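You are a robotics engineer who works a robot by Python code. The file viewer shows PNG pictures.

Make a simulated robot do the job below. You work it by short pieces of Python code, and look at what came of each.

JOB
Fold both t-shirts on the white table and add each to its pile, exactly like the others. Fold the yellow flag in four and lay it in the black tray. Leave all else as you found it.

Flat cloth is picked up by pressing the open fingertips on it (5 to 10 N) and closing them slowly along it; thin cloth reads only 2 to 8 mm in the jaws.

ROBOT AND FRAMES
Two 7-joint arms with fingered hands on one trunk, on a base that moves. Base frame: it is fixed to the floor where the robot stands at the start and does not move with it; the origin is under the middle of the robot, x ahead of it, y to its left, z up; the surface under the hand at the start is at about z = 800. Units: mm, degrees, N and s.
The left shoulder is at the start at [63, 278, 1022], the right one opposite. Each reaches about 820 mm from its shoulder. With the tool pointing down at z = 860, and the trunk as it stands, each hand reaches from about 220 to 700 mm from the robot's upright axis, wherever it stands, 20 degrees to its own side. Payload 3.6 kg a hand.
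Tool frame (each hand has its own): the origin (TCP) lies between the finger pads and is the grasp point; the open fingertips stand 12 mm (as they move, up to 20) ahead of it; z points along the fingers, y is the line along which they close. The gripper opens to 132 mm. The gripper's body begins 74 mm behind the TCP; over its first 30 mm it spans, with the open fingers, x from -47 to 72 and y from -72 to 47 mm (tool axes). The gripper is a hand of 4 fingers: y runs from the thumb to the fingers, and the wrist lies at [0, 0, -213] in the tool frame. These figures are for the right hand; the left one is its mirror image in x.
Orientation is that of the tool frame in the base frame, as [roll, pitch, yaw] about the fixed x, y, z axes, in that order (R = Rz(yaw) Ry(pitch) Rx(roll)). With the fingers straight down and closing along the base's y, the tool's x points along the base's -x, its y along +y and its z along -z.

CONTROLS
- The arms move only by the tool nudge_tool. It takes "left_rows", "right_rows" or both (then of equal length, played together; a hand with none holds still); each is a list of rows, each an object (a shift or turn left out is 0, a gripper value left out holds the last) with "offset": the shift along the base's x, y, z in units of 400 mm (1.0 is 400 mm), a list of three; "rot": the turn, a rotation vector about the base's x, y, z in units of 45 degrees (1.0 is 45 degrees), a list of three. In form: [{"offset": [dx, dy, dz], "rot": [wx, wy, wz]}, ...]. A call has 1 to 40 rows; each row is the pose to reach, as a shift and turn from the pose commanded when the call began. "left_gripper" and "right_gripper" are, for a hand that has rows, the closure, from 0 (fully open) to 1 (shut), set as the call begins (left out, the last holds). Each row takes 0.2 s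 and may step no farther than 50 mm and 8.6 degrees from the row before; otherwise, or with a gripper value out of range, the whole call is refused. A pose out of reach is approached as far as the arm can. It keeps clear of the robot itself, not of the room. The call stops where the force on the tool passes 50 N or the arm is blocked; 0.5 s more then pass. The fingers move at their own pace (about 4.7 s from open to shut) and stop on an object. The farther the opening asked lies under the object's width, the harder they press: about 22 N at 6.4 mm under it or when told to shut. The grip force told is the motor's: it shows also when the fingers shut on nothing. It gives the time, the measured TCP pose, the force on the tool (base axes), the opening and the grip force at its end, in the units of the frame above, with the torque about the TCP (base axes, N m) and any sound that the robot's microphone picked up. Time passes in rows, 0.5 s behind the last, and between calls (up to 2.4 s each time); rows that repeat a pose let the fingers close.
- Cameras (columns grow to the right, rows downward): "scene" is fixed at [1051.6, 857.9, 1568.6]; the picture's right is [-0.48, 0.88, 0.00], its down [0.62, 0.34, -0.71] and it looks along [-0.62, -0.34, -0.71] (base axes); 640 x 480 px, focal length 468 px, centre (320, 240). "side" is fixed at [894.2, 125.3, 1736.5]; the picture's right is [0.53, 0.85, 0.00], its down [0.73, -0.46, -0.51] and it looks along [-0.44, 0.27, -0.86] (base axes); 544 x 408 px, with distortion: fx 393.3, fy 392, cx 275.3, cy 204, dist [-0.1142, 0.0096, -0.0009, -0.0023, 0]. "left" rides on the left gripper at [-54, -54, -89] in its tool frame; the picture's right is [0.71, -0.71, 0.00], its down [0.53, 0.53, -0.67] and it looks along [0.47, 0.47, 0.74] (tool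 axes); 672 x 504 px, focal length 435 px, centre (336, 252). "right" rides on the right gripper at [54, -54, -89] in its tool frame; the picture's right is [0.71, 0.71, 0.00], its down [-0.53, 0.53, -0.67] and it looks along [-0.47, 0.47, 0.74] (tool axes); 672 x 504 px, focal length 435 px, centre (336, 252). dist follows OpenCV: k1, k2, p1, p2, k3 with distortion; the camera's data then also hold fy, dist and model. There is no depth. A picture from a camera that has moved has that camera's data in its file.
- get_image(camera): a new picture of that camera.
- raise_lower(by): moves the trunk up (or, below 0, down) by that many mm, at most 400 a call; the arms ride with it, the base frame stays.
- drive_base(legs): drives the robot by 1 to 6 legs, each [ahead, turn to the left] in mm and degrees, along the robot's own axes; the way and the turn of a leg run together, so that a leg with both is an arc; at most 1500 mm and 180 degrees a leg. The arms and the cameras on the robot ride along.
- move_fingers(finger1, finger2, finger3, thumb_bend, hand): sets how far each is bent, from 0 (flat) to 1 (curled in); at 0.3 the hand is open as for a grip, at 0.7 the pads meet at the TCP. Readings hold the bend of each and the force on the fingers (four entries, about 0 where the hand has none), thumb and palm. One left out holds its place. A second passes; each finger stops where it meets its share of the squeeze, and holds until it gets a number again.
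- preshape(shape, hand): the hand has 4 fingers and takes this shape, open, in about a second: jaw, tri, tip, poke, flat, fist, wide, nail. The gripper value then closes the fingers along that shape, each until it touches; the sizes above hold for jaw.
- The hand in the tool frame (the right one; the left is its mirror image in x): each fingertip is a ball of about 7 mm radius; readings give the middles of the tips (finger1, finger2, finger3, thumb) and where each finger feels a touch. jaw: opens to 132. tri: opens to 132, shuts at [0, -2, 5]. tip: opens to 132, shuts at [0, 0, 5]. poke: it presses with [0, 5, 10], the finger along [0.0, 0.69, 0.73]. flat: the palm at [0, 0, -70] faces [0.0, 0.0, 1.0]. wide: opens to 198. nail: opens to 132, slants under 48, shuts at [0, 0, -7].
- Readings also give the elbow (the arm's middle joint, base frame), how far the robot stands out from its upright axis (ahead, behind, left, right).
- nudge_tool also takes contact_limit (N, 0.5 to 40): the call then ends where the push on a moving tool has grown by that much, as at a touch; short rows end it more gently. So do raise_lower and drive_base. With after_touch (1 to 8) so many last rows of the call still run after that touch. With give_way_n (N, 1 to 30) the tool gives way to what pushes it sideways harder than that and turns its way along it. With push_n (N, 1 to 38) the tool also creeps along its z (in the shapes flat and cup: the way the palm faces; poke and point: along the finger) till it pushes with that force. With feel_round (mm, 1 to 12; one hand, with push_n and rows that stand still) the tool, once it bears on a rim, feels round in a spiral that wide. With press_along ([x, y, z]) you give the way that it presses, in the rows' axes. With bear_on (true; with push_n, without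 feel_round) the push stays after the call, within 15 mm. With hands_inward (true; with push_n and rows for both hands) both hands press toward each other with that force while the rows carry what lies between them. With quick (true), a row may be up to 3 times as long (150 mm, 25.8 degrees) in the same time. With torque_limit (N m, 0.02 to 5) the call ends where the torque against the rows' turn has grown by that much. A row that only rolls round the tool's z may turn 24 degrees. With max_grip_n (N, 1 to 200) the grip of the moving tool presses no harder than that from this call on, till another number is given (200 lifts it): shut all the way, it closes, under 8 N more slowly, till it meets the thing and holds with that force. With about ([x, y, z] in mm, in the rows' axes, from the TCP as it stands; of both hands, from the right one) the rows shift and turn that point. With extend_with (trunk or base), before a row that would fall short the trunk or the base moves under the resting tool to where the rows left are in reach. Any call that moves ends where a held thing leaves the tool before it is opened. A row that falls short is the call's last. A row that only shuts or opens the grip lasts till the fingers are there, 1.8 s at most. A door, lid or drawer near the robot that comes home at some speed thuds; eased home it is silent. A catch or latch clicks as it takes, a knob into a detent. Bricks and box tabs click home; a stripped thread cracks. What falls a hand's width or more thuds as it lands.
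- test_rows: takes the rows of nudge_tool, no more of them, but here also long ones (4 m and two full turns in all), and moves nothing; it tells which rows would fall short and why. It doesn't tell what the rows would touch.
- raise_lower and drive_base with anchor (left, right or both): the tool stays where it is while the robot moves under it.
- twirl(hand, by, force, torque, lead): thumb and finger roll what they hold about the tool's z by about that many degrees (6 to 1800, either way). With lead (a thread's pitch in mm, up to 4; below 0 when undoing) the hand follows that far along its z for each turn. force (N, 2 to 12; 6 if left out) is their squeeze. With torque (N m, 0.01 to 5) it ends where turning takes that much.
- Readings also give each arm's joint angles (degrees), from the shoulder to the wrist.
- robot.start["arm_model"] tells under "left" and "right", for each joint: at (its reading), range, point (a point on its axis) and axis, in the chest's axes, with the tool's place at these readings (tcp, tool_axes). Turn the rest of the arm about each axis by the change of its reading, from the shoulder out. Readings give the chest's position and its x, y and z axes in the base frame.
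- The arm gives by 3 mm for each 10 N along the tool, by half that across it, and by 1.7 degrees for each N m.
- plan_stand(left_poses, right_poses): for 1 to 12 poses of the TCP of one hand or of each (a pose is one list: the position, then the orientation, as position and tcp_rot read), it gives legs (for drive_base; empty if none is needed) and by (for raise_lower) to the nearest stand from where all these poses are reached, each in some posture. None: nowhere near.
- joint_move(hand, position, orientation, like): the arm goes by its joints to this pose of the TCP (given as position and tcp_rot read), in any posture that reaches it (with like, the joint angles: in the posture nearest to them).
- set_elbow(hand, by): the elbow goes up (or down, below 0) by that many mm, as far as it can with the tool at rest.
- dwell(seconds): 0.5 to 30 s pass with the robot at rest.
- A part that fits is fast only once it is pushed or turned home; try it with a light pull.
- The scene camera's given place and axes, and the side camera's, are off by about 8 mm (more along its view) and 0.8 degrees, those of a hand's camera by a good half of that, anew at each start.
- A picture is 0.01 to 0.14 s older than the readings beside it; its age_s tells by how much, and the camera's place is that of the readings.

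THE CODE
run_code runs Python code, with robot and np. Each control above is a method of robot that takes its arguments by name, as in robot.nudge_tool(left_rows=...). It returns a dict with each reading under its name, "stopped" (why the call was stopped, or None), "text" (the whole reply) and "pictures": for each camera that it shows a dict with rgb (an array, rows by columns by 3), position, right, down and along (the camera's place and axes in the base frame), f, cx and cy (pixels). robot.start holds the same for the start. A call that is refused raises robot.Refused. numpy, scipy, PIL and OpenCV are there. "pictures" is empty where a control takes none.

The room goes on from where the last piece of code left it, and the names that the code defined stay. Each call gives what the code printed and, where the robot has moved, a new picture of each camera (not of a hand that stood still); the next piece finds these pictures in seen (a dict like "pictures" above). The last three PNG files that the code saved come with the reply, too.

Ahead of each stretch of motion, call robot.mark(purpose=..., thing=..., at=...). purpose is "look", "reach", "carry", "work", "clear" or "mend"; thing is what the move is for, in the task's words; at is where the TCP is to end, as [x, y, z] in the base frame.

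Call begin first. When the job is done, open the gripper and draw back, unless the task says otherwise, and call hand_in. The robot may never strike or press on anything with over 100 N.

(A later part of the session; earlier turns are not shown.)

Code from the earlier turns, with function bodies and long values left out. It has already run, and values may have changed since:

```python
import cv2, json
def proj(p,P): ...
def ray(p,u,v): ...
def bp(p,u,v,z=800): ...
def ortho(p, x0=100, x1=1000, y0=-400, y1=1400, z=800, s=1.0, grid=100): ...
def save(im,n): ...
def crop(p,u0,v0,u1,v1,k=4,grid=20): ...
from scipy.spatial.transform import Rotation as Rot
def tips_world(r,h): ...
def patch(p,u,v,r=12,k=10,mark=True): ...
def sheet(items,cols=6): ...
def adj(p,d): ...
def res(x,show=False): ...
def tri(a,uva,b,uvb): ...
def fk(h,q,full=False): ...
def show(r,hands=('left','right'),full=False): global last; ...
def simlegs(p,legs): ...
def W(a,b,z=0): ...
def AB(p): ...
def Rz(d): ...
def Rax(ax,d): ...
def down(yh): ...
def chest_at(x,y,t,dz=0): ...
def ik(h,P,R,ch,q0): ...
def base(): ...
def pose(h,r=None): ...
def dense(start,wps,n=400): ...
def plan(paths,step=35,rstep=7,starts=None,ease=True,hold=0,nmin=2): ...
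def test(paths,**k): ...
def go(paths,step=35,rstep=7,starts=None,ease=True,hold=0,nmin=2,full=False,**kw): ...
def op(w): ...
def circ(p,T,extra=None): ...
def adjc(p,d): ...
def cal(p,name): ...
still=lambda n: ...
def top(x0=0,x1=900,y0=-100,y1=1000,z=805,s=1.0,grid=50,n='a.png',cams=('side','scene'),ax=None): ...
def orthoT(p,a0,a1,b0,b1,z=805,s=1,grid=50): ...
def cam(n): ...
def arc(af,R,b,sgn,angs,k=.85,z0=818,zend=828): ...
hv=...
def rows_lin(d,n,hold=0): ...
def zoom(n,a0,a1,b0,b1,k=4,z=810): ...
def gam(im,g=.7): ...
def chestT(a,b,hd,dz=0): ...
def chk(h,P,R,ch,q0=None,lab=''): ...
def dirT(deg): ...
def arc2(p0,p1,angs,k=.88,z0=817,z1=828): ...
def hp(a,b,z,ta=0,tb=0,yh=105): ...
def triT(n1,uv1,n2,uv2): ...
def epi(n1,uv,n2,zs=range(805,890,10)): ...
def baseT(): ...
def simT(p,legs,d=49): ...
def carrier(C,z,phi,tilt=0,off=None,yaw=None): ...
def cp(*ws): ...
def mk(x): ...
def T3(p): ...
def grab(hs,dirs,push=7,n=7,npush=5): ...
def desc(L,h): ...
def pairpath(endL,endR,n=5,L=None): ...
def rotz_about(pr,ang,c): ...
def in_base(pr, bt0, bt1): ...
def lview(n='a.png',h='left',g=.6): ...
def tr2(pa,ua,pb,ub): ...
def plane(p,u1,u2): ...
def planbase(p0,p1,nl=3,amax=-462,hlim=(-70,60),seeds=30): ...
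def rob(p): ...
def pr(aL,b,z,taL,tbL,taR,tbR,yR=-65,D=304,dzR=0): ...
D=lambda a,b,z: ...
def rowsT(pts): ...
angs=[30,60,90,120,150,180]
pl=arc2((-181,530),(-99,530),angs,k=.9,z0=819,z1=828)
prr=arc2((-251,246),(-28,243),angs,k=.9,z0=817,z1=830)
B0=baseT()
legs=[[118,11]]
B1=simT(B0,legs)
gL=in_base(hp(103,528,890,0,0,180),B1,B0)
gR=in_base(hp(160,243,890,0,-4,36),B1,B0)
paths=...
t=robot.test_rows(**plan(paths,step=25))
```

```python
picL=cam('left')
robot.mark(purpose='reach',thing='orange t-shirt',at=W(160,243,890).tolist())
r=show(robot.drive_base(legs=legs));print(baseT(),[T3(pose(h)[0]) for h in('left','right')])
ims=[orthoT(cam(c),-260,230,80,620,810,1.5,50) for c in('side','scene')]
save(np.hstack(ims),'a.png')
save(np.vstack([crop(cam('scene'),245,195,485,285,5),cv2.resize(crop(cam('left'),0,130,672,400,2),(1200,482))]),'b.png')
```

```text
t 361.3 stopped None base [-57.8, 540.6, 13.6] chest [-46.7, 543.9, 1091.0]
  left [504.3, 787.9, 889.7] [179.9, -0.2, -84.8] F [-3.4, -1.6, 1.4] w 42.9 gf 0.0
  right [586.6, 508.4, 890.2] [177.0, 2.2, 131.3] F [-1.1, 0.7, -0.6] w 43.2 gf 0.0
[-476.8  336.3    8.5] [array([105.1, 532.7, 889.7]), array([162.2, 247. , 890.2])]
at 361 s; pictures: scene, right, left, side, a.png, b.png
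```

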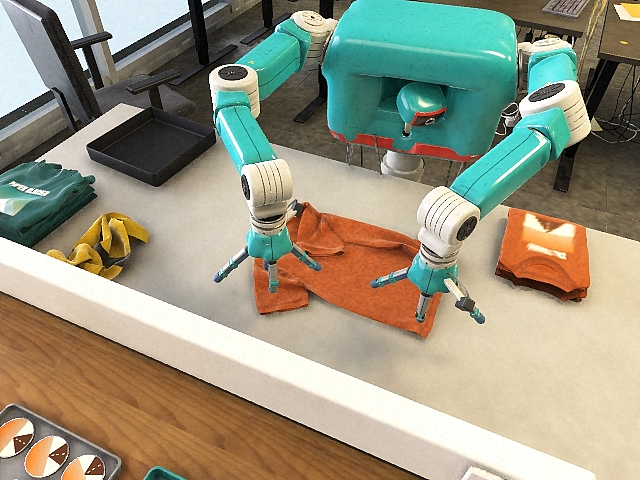

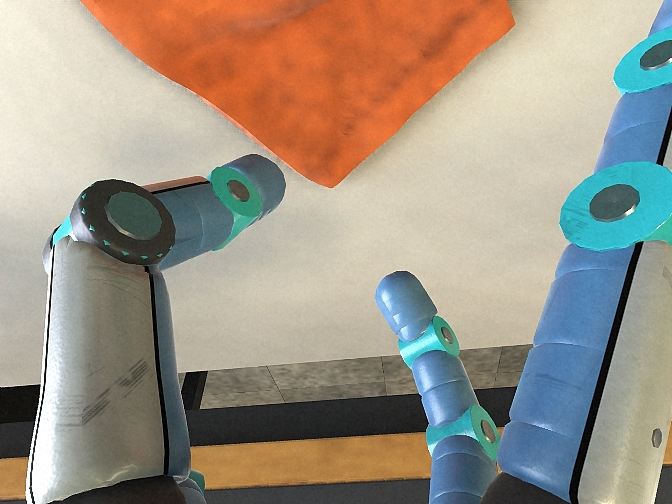

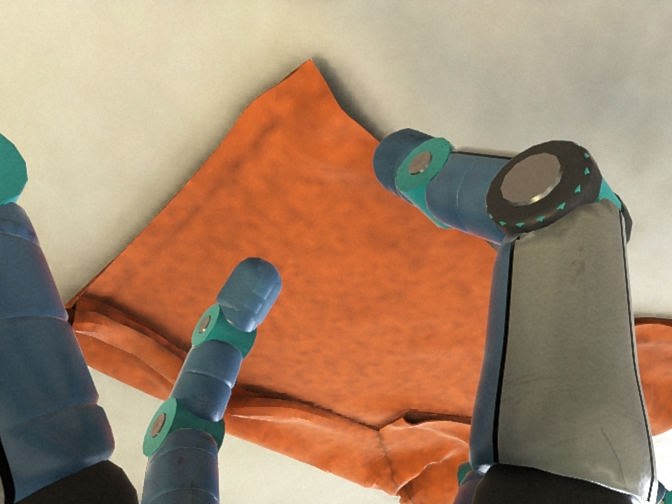

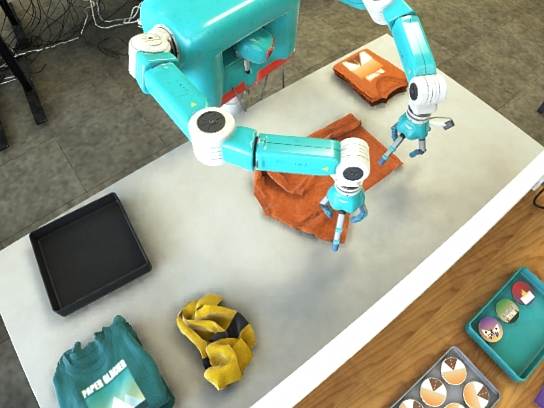

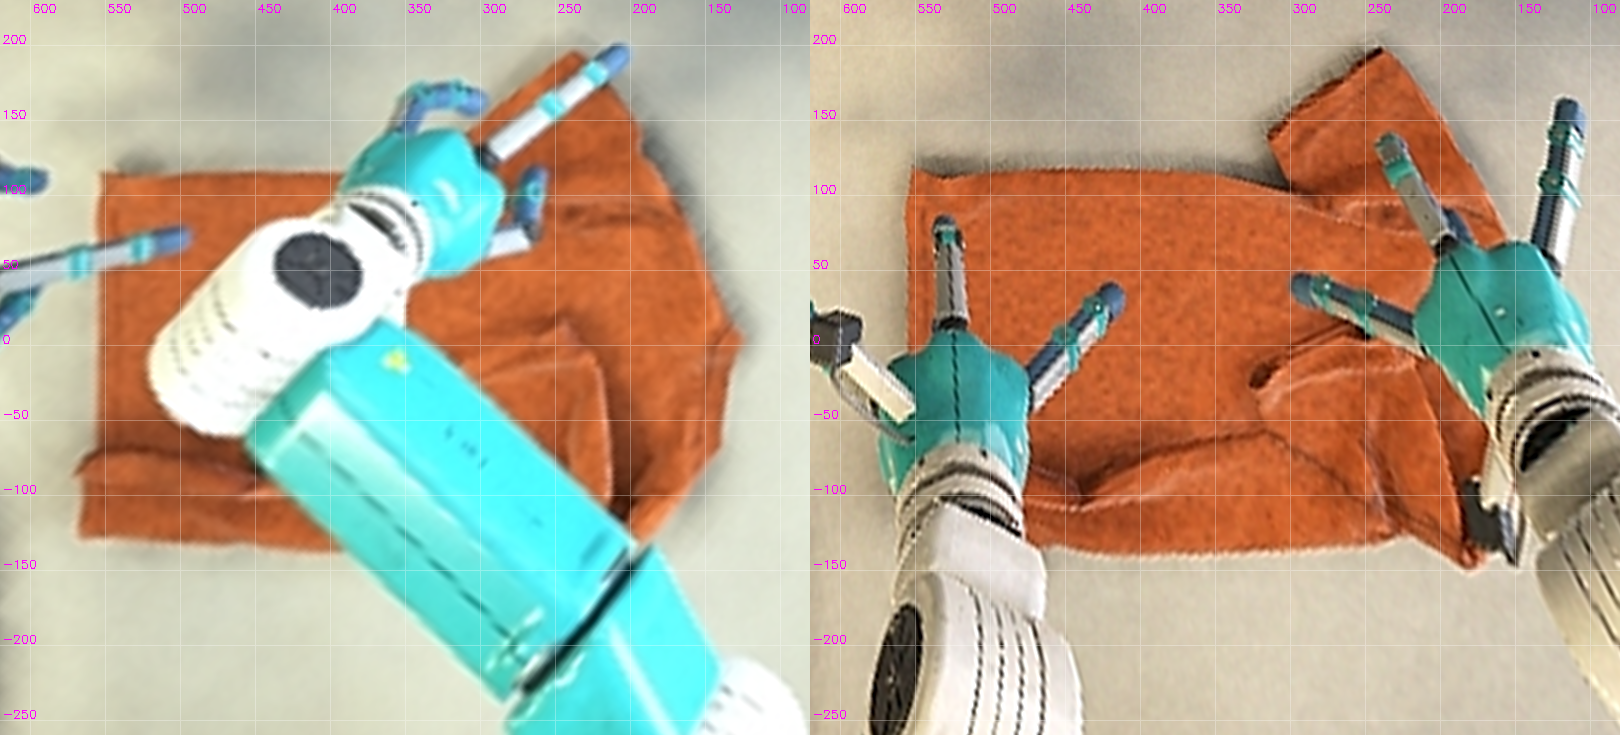

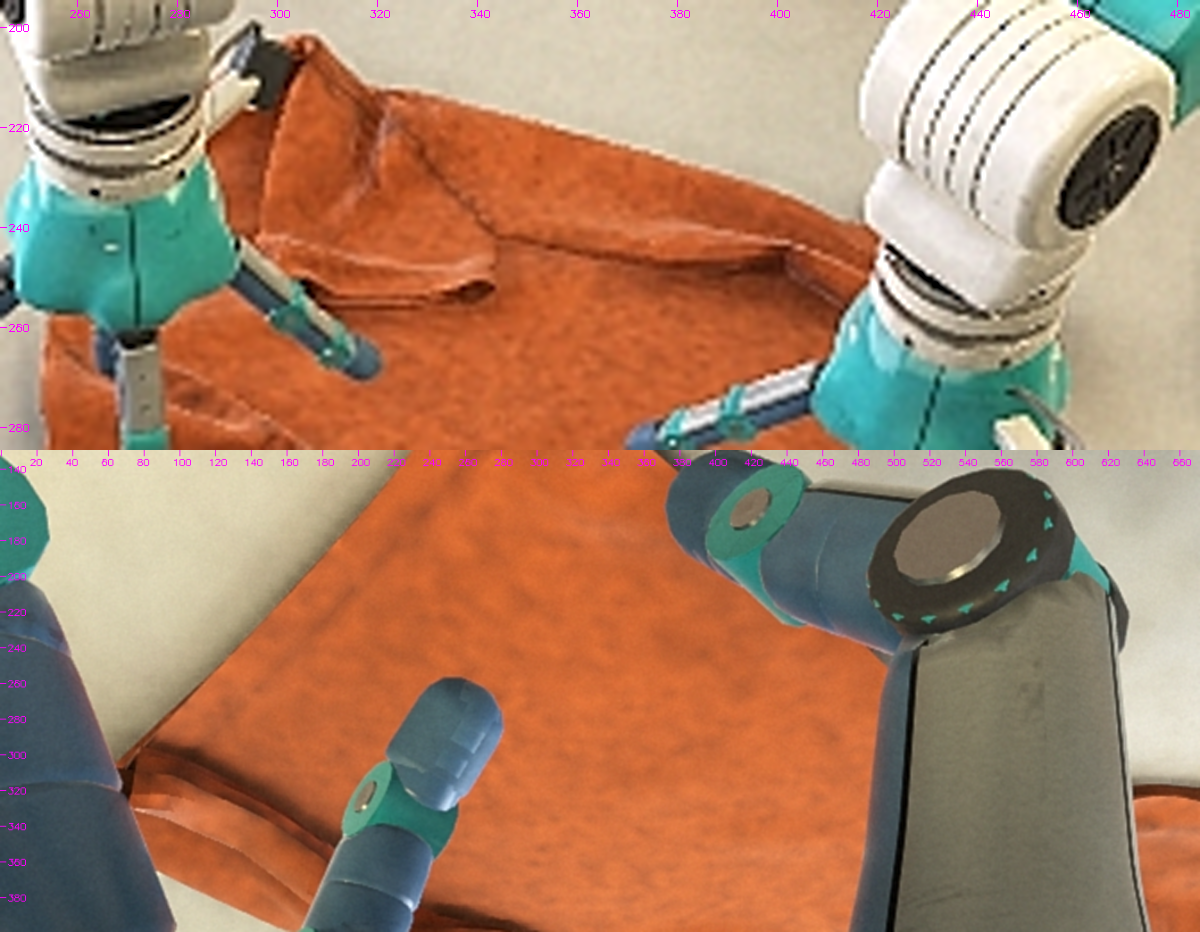

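```python
paths={'left':[hp(105,527,850,0,0,180),hp(105,526,821,0,0,180)],'right':[hp(170,245,850,0,-1,38),hp(171,245,821,0,0,38)]}
t=robot.test_rows(**plan(paths,step=22));print(t['text'][:300])
if 'every row' in t['text']:
    robot.mark(purpose='reach',thing='orange t-shirt',at=W(171,245,816).tolist())
    r=go(paths,step=22,full=True);hv('b.png',z=808)
```

```text
every row is in reach
left fingertips at the last pose, as now bent (base frame): [[496.0, 876.0, 830.0], [477.0, 778.0, 816.0], [513.0, 684.0, 831.0], [532.0, 783.0, 816.0]]
right fingertips at the last pose, as now bent (base frame): [[533.0, 573.0, 826.0], [615.0, 526.0, 816.0], [660.0, 437.0, 83
t 362.8 stopped None base [-57.8, 540.6, 13.6] chest [-46.8, 543.6, 1091.0]
  left [504.1, 780.8, 821.1] [179.8, -0.2, -84.7] F [-3.2, -1.0, 1.5] w 42.9 gf 0.1
    tips [[-96.2, -0.3, -9.3], [0.4, 28.8, 5.2], [96.8, 0.3, -9.9], [0.4, -27.5, 4.8]] bend [0.05, 0.57, 0.04, 0.57] ff [0.1, 0.0, 0.1, 0.0, 0.0, 0.0] 
    q [97.0, 18.0, -108.0, 41.1, -59.4, 71.0, 27.7] elbow [238.0, 864.0, 1116.1]
  right [594.6, 506.9, 821.6] [179.9, 0.1, 133.3] F [-1.1, 0.6, -0.3] w 43.2 gf 0.1
    tips [[90.7, 0.2, -4.6], [0.1, 27.8, 5.1], [-96.4, -0.1, -9.3], [1.0, -28.0, 4.4]] bend [0.1, 0.57, 0.05, 0.57] ff [0.1, 0.0, 0.0, 0.0, 0.1, 0.1] 
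    q [83.4, 25.0, -72.9, 38.5, 86.6, -83.6, -0.5] elbow [362.9, 333.9, 1069.1]
  >> ["left joints allow a turn about the tool's z of: [200.0, -150.0]", "right joints allow a turn about the tool's z of: [170.0, -170.0]"]
at 363 s; pictures: scene, right, left, side, b.png
```

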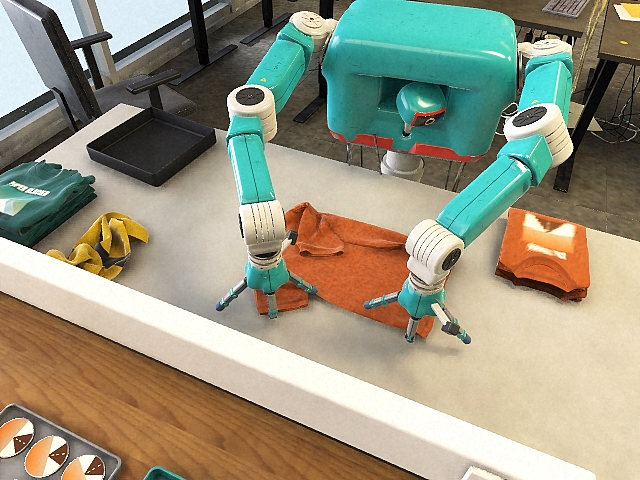

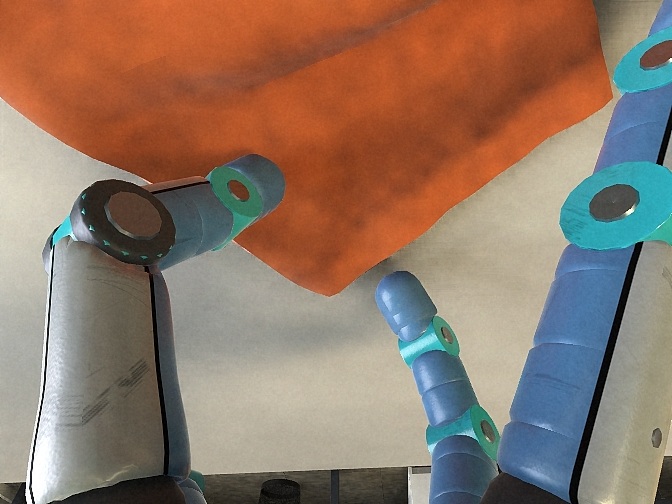

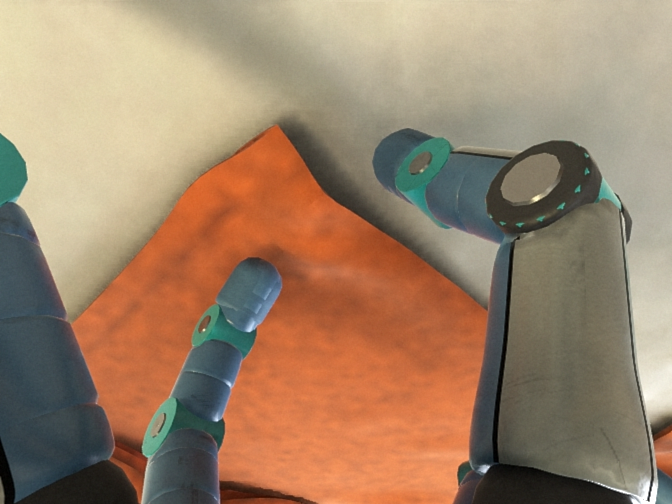

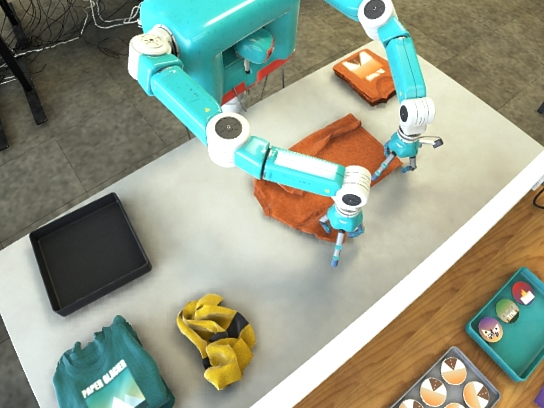

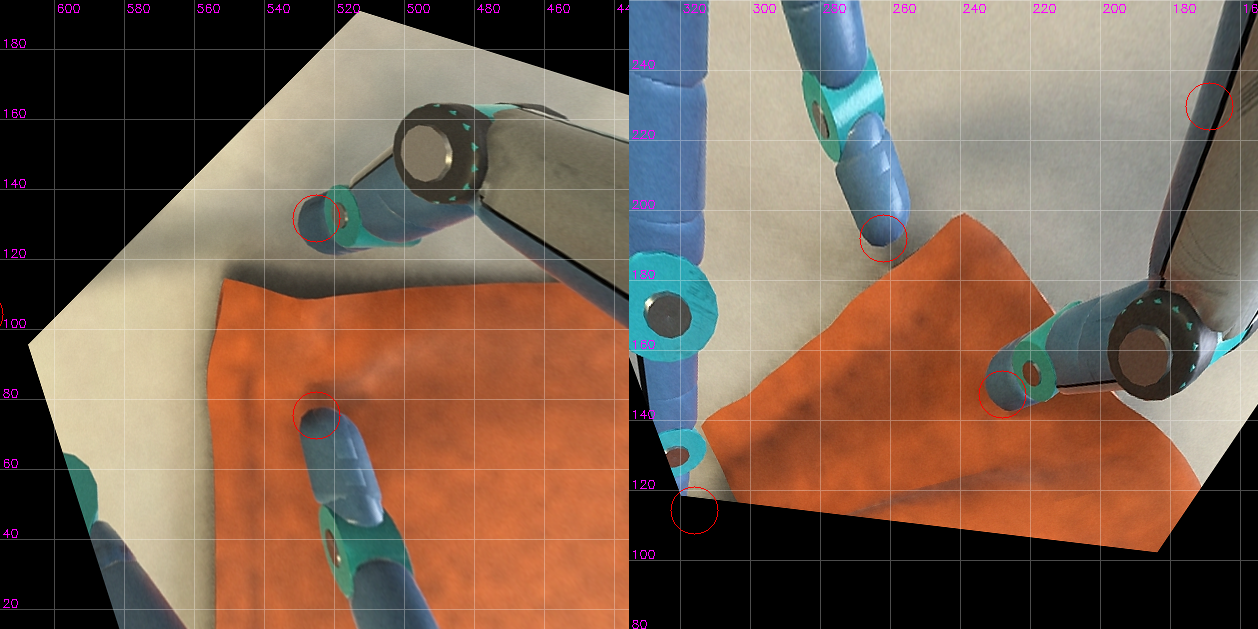

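```python
r=grab(['left','right'],{'left':dirT(180)*16,'right':dirT(218)*14},push=7.5)
hv('b.png',z=809)
```

```text
t 364.1 stopped None base [-57.8, 540.6, 13.6] chest [-47.8, 543.6, 1091.2]
  left [504.1, 781.4, 813.4] [179.9, -0.2, -84.6] F [-3.3, -1.2, 2.0] w 42.9 gf 0.0
  right [594.6, 506.4, 815.0] [-179.9, 0.2, 133.2] F [-1.6, -0.1, 7.6] w 43.5 gf 0.0
t 366.6 stopped None base [-57.8, 540.6, 13.6] chest [-48.1, 543.6, 1091.2]
  left [488.1, 779.6, 815.6] [179.9, -0.2, -84.6] F [-3.6, -1.1, 4.7] w 0.0 gf 22.0
    tips [[-89.0, 0.3, -3.9], [0.4, 8.7, 6.5], [92.9, 0.4, -6.3], [0.4, -3.1, 7.4]] bend [0.12, 0.68, 0.1, 0.7] ff [0.0, 0.0, 0.1, 0.1, 0.0, 0.0] 
    q [97.9, 21.5, -108.9, 50.0, -60.6, 67.6, 32.3] elbow [235.0, 880.9, 1126.9]
  right [586.0, 499.0, 816.9] [179.4, 0.1, 133.3] F [0.1, 1.7, 9.6] w 0.0 gf 22.0
    tips [[93.1, -0.4, -6.0], [0.1, 5.7, 7.4], [-90.9, 0.2, -7.2], [0.0, -7.1, 5.7]] bend [0.09, 0.69, 0.1, 0.7] ff [0.0, 7.5, 0.0, 0.1, 0.1, 0.0] 
    q [81.6, 28.8, -72.6, 46.2, 85.8, -82.9, 3.0] elbow [364.9, 310.9, 1066.0]
left [ 88.2 525.8]
right [160.8 237.7]
at 367 s; pictures: scene, right, left, side, b.png
```

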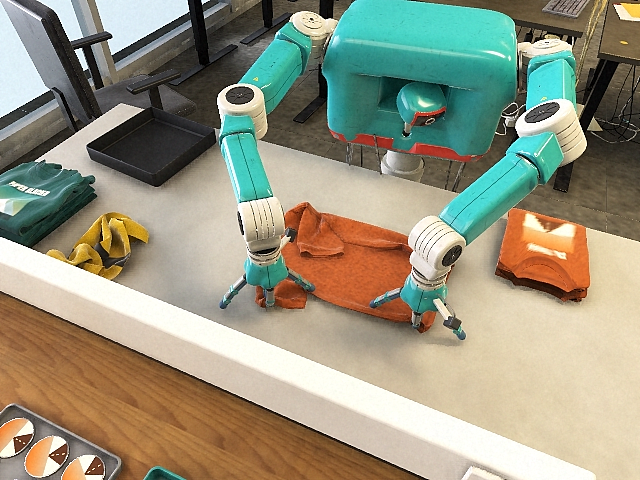

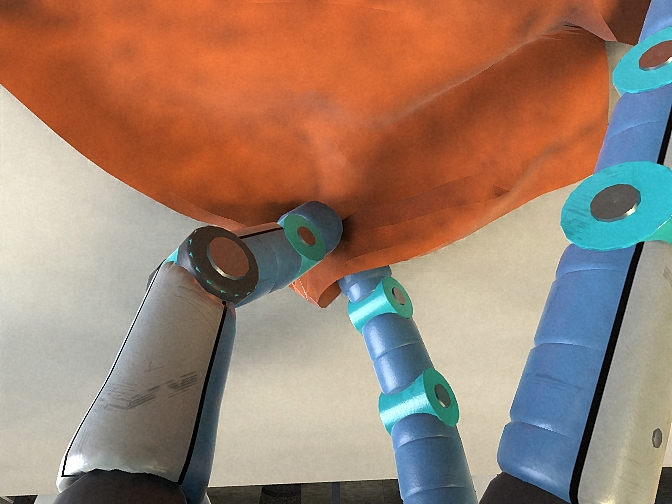

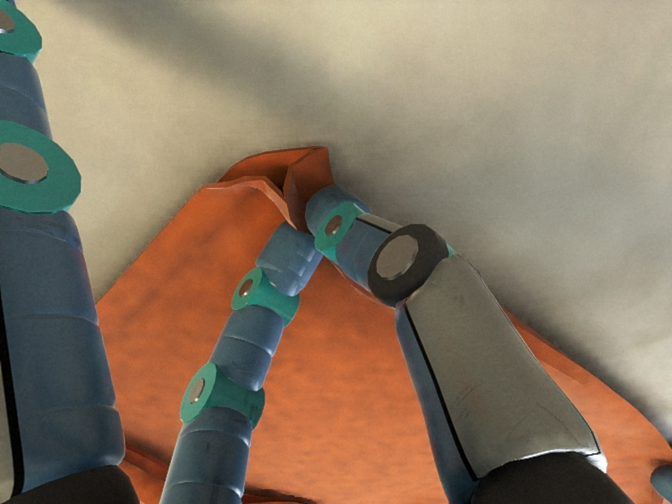

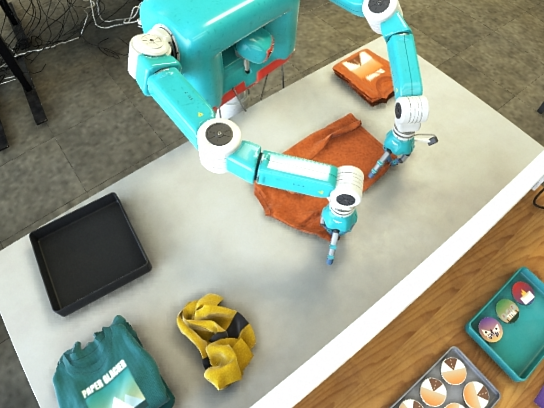

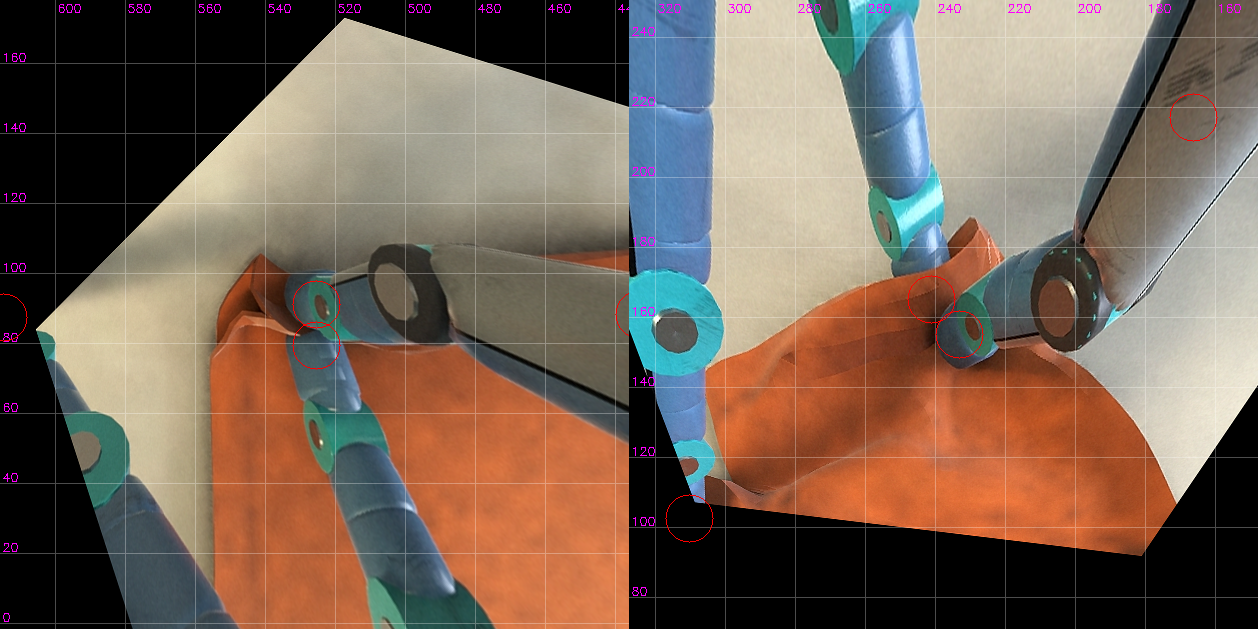

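```python
angs=[30,60,90,120,150,180]
pl=arc2((88,526),(8,526),angs,k=.95,z0=819,z1=830);prr=arc2((161,238),(-58,235),angs,k=.9,z0=818,z1=836)
paths={'left':[(p,hp(0,0,0,0,-24*(t/180)**1.3,180+20*min(1,t/120))[1]) for p,t in zip(pl,angs)],'right':[(p,hp(0,0,0,0,-10*(t/180)**2,38-62*t/180)[1]) for p,t in zip(prr,angs)]}
t=robot.test_rows(**plan(paths,step=22,rstep=5));print(t['text'][:500])
if 'every row' in t['text']:
    robot.mark(purpose='work',thing='orange t-shirt',at=prr[-1].tolist())
    r=go(paths,step=22,rstep=5)
    ims=[orthoT(cam(c),-260,230,80,620,810,1.5,50) for c in('side','scene')]
    save(np.hstack(ims),'a.png');hv('b.png',z=812)
```

```text
every row is in reach
left fingertips at the last pose, as now bent (base frame): [[378.0, 846.0, 815.0], [404.0, 769.0, 818.0], [441.0, 700.0, 837.0], [414.0, 774.0, 823.0]]
right fingertips at the last pose, as now bent (base frame): [[394.0, 555.0, 836.0], [374.0, 473.0, 824.0], [342.0, 400.0, 822.0], [361.0, 478.0, 823.0]]
t 371.0 stopped None base [-57.8, 540.6, 13.6] chest [-47.3, 543.5, 1091.3]
  left [408.6, 772.5, 827.8] [-157.1, -7.7, -66.4] F [-4.9, -0.9, 2.1] w 0.0 gf 21.3
  right [367.1, 475.6, 830.0] [171.2, -4.1, 71.3] F [-1.6, 0.8, -0.3] w 0.0 gf 22.5
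  >> ["left joints allow a turn about the tool's z of: [300.0, -70.0]", "right joints allow a turn about the tool's z of: [60.0, -300.0]"]
at 371 s; pictures: scene, right, left, side, a.png, b.png
```

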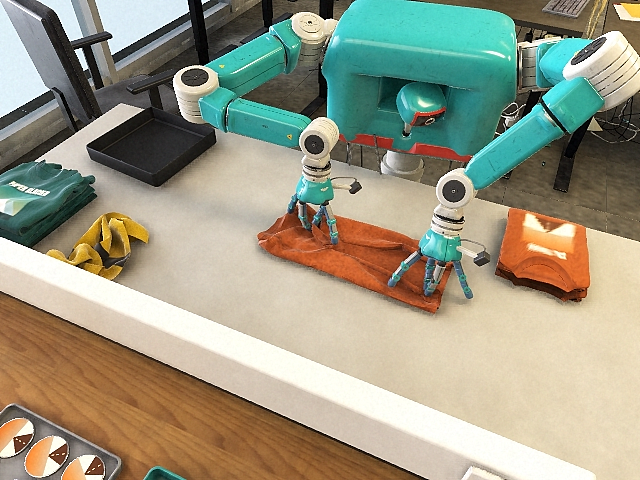

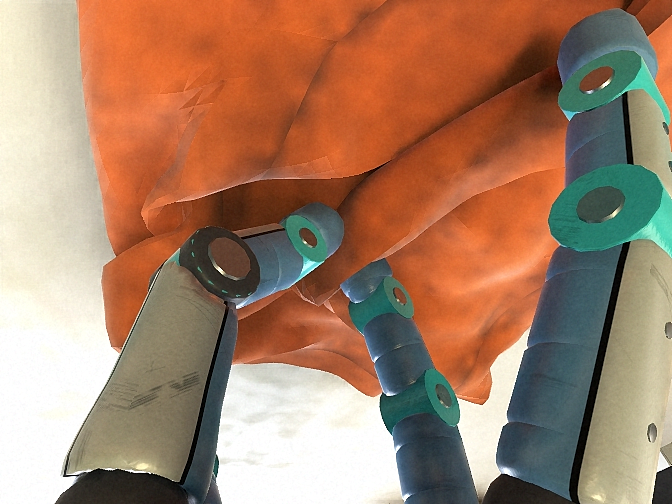

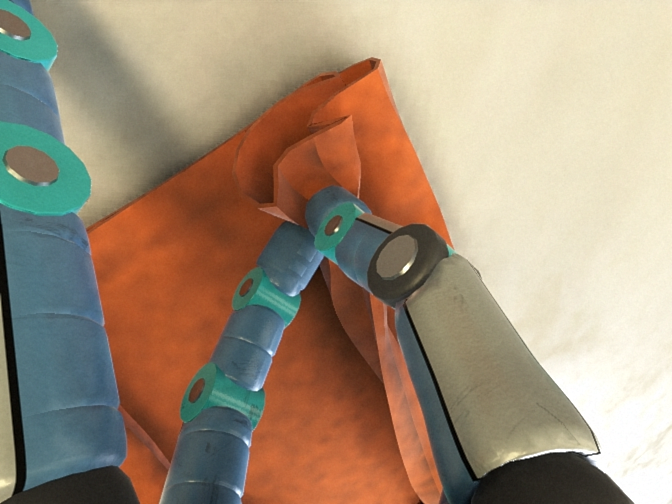

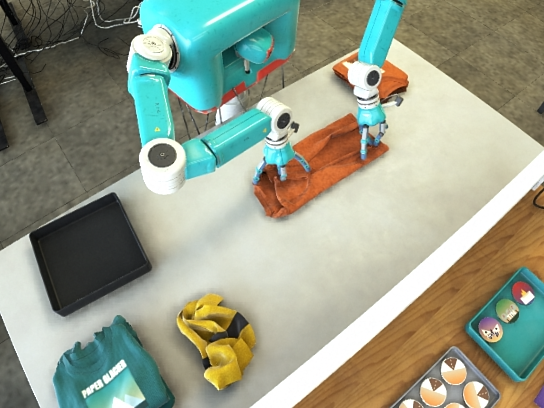

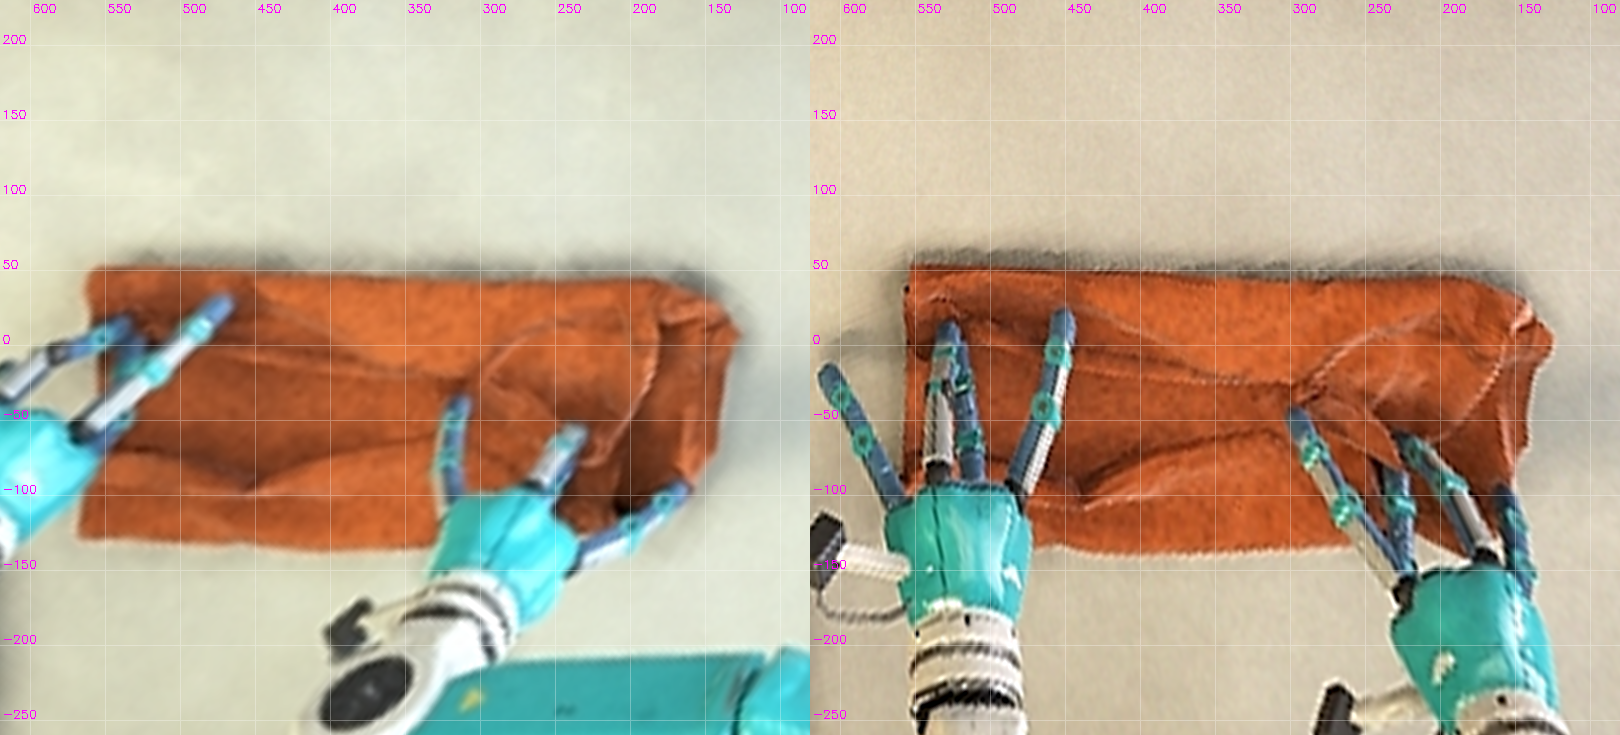

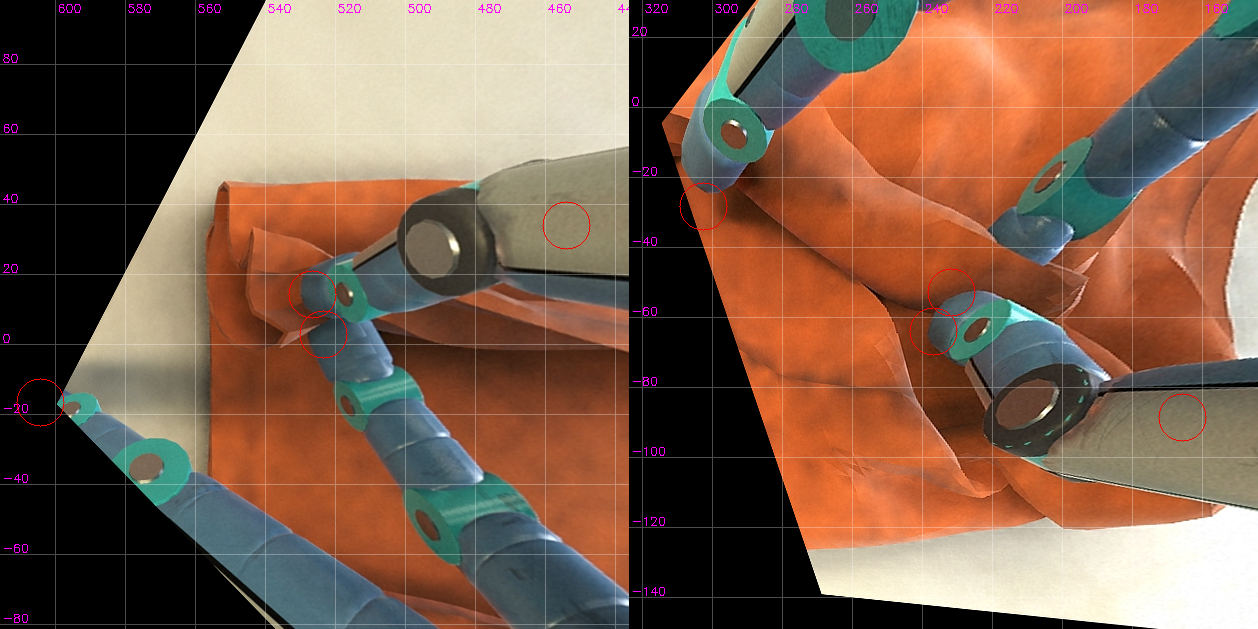

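```python
print(baseT(),[T3(pose(h)[0]) for h in('left','right')])
robot.mark(purpose='work',thing='orange t-shirt',at=W(-45,526,835).tolist())
r=go({'left':[hp(12,526,831,0,-16,198),hp(15,527,834,0,0,194),hp(15,527,834,0,10,190)],'right':[hp(-62,237,834,0,-6,-24),hp(-68,240,838,0,2,-24),hp(-74,243,841,0,8,-24)]},step=6,rstep=5,left_gripper=op(44),right_gripper=op(42))
print([T3(t).round() for t in tips_world(last,'left')],[T3(t).round() for t in tips_world(last,'right')])
hv('b.png',z=815)
```

```text
[-476.8  336.3    8.5] [array([  8.4, 525.8, 827.8]), array([-59.4, 233.8, 830. ])]
t 373.5 stopped None base [-57.8, 540.6, 13.6] chest [-47.0, 543.8, 1090.8]
  left [415.1, 773.9, 833.8] [169.9, 1.4, -75.1] F [-3.2, -1.4, 2.0] w 45.6 gf 0.0
  right [351.7, 483.4, 840.8] [-172.6, 3.4, 71.4] F [-1.2, 0.9, -0.5] w 42.6 gf 0.0
  >> ["left joints allow a turn about the tool's z of: [220.0, -140.0]", "right joints allow a turn about the tool's z of: [60.0, -280.0]"]
[array([  0., 618., 842.]), array([-14., 521., 834.]), array([ 33., 433., 841.]), array([ 43., 531., 823.])] [array([-34., 331., 844.]), array([-51., 233., 832.]), array([-111.,  155.,  857.]), array([-100.,  254.,  839.])]
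at 373 s; pictures: scene, right, left, side, b.png
```

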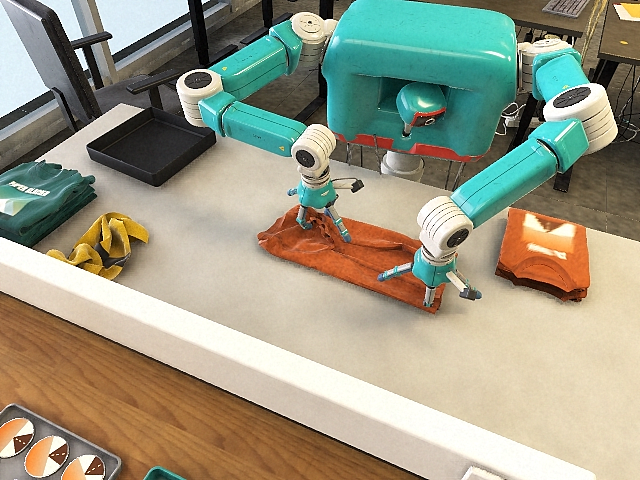

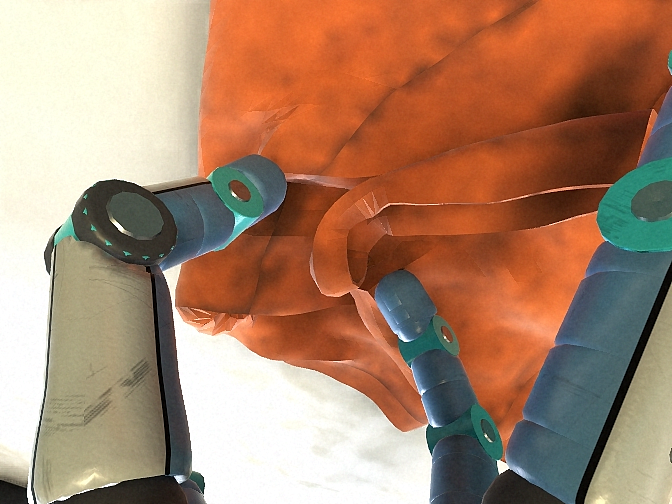

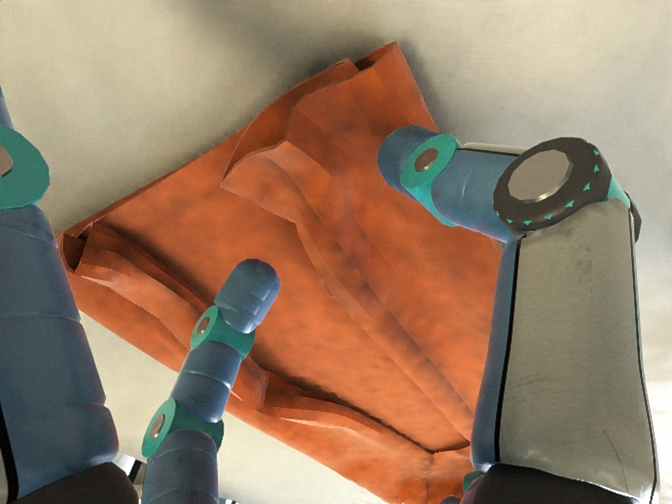

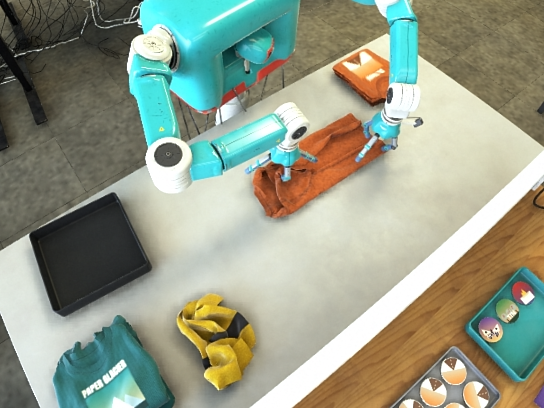

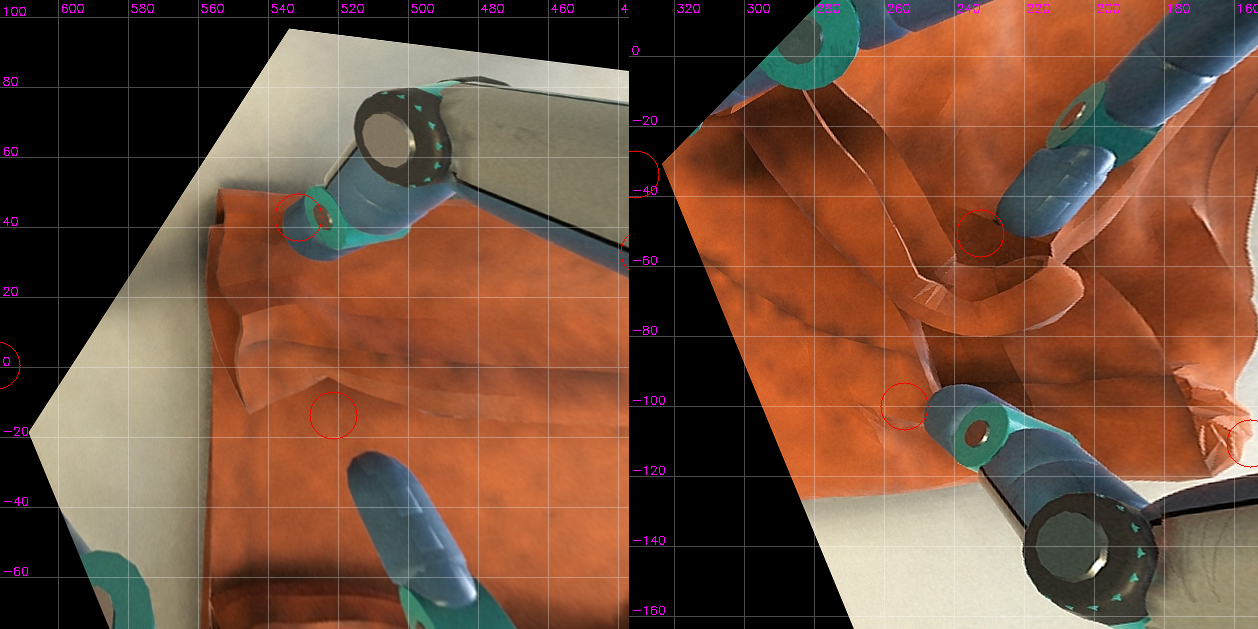

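```python
def handpts(h,P,R,w=28):
    s=1 if h=='right' else -1;out=[]
    def seg(a,b,r,n=5):
        for f in np.linspace(0,1,n): out.append(np.r_[P+R@(np.array(a)*(1-f)+np.array(b)*f),r])
    for sg in(1,-1):
        seg((sg*38,0,-74),(sg*96,0,-9),10);seg((0,sg*36,-74),(0,sg*(w+22),-35),12,3);seg((0,sg*(w+22),-35),(0,sg*w,5),10,3)
    seg((0,0,-95),(0,0,-230),46,5);seg((s*30,-30,-110),(s*54,-54,-100),10,2);seg((s*56,-56,-96),(s*56,-56,-96),24,1)
    return np.array(out)
def clear2(pl,pr_,w=28):
    A=handpts('left',*pl,w);B=handpts('right',*pr_,w)
    return round(float((np.linalg.norm(A[:,None,:3]-B[None,:,:3],axis=2)-A[:,None,3]-B[None,:,3]).min()))
def clearpath(paths,w=28,**kw):
    rows=plan(paths,**kw);out=[]
    for a,b in zip(rows['left_rows'],rows['right_rows']):
        ps=[(pose(h)[0]+400*np.array(x['offset']),Rot.from_rotvec(np.radians(45*np.array(x['rot']))).as_matrix()@pose(h)[1]) for h,x in(('left',a),('right',b))]
        out.append(clear2(*ps,w))
    return out
paths={'left':[hp(-10,524,858,0,2,186),hp(-78,492,856,0,-10,180),hp(-90,464,835,0,-12,180),hp(-38,442,835,0,-12,178),hp(-62,400,882,0,-5,155),hp(-76,292,900,0,0,122)],
 'right':[hp(-116,262,839,0,8,-24),hp(-92,250,885,0,4,-5),hp(-20,235,900,0,0,22),hp(50,240,900,0,0,52),hp(74,272,900,0,0,88),hp(70,317,900,0,0,122)]}
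print(clearpath(paths,step=24,rstep=7))
t=robot.test_rows(**plan(paths,step=24));print(t['text'][:300])
```

```text
[101, 97, 82, 57, 40, 38, 42, 52, 62, 67, 67, 64, 62, 62, 63, 62, 62, 65, 70, 74, 56, 26, 3, 2, 11]
every row is in reach
left fingertips at the last pose, as now bent (base frame): [[420.0, 588.0, 907.0], [328.0, 555.0, 895.0], [268.0, 475.0, 910.0], [363.0, 509.0, 895.0]]
right fingertips at the last pose, as now bent (base frame): [[411.0, 511.0, 910.0], [472.0, 591.0, 895.0], [565.0, 627.0, 91
at 373 s; pictures: scene, side
```

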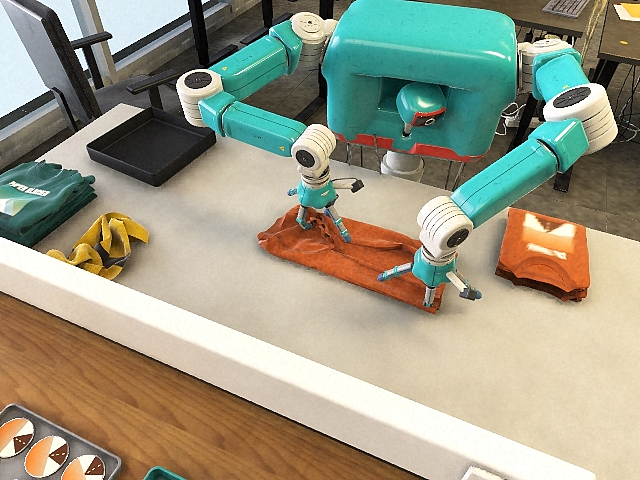

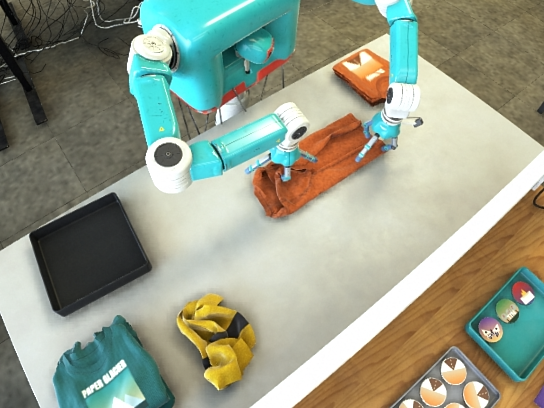

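```python
paths['left'][-1]=hp(-92,296,905,0,0,122);paths['right'][-1]=hp(82,305,905,0,0,122);paths['right'][-2]=hp(80,266,903,0,0,88)
print(clearpath(paths,step=24,rstep=7))
t=robot.test_rows(**plan(paths,step=24));print(t['text'][:30])
if 'every row' in t['text']:
    robot.mark(purpose='work',thing='orange t-shirt',at=W(-38,442,835).tolist())
    r=go(paths,step=24)
    pic_s,pic_d=cam('scene'),cam('side')
    save(np.hstack([crop(pic_s,245,185,355,275,8),crop(pic_d,235,145,325,235,8)]),'b.png')
    ims=[orthoT(c,-220,130,80,620,815,1.5,50) for c in(pic_d,pic_s)]
    save(np.hstack(ims),'a.png')
```

```text
[101, 97, 82, 57, 40, 38, 42, 52, 62, 67, 67, 64, 62, 62, 64, 65, 66, 71, 77, 81, 67, 43, 25, 24, 30]
every row is in reach
left fin
t 378.9 stopped None base [-57.8, 540.6, 13.6] chest [-47.0, 543.7, 1091.9]
  left [329.8, 535.0, 905.2] [-179.7, -0.1, -143.0] F [-0.9, 0.4, -0.2] w 45.6 gf 0.0
  right [501.4, 558.6, 904.6] [-179.8, 0.0, -143.1] F [-0.2, 0.1, 0.2] w 42.6 gf 0.0
  >> ["left joints allow a turn about the tool's z of: [190.0, -40.0]", "right joints allow a turn about the tool's z of: [230.0, -110.0]"]
at 379 s; pictures: scene, right, left, side, b.png, a.png
```

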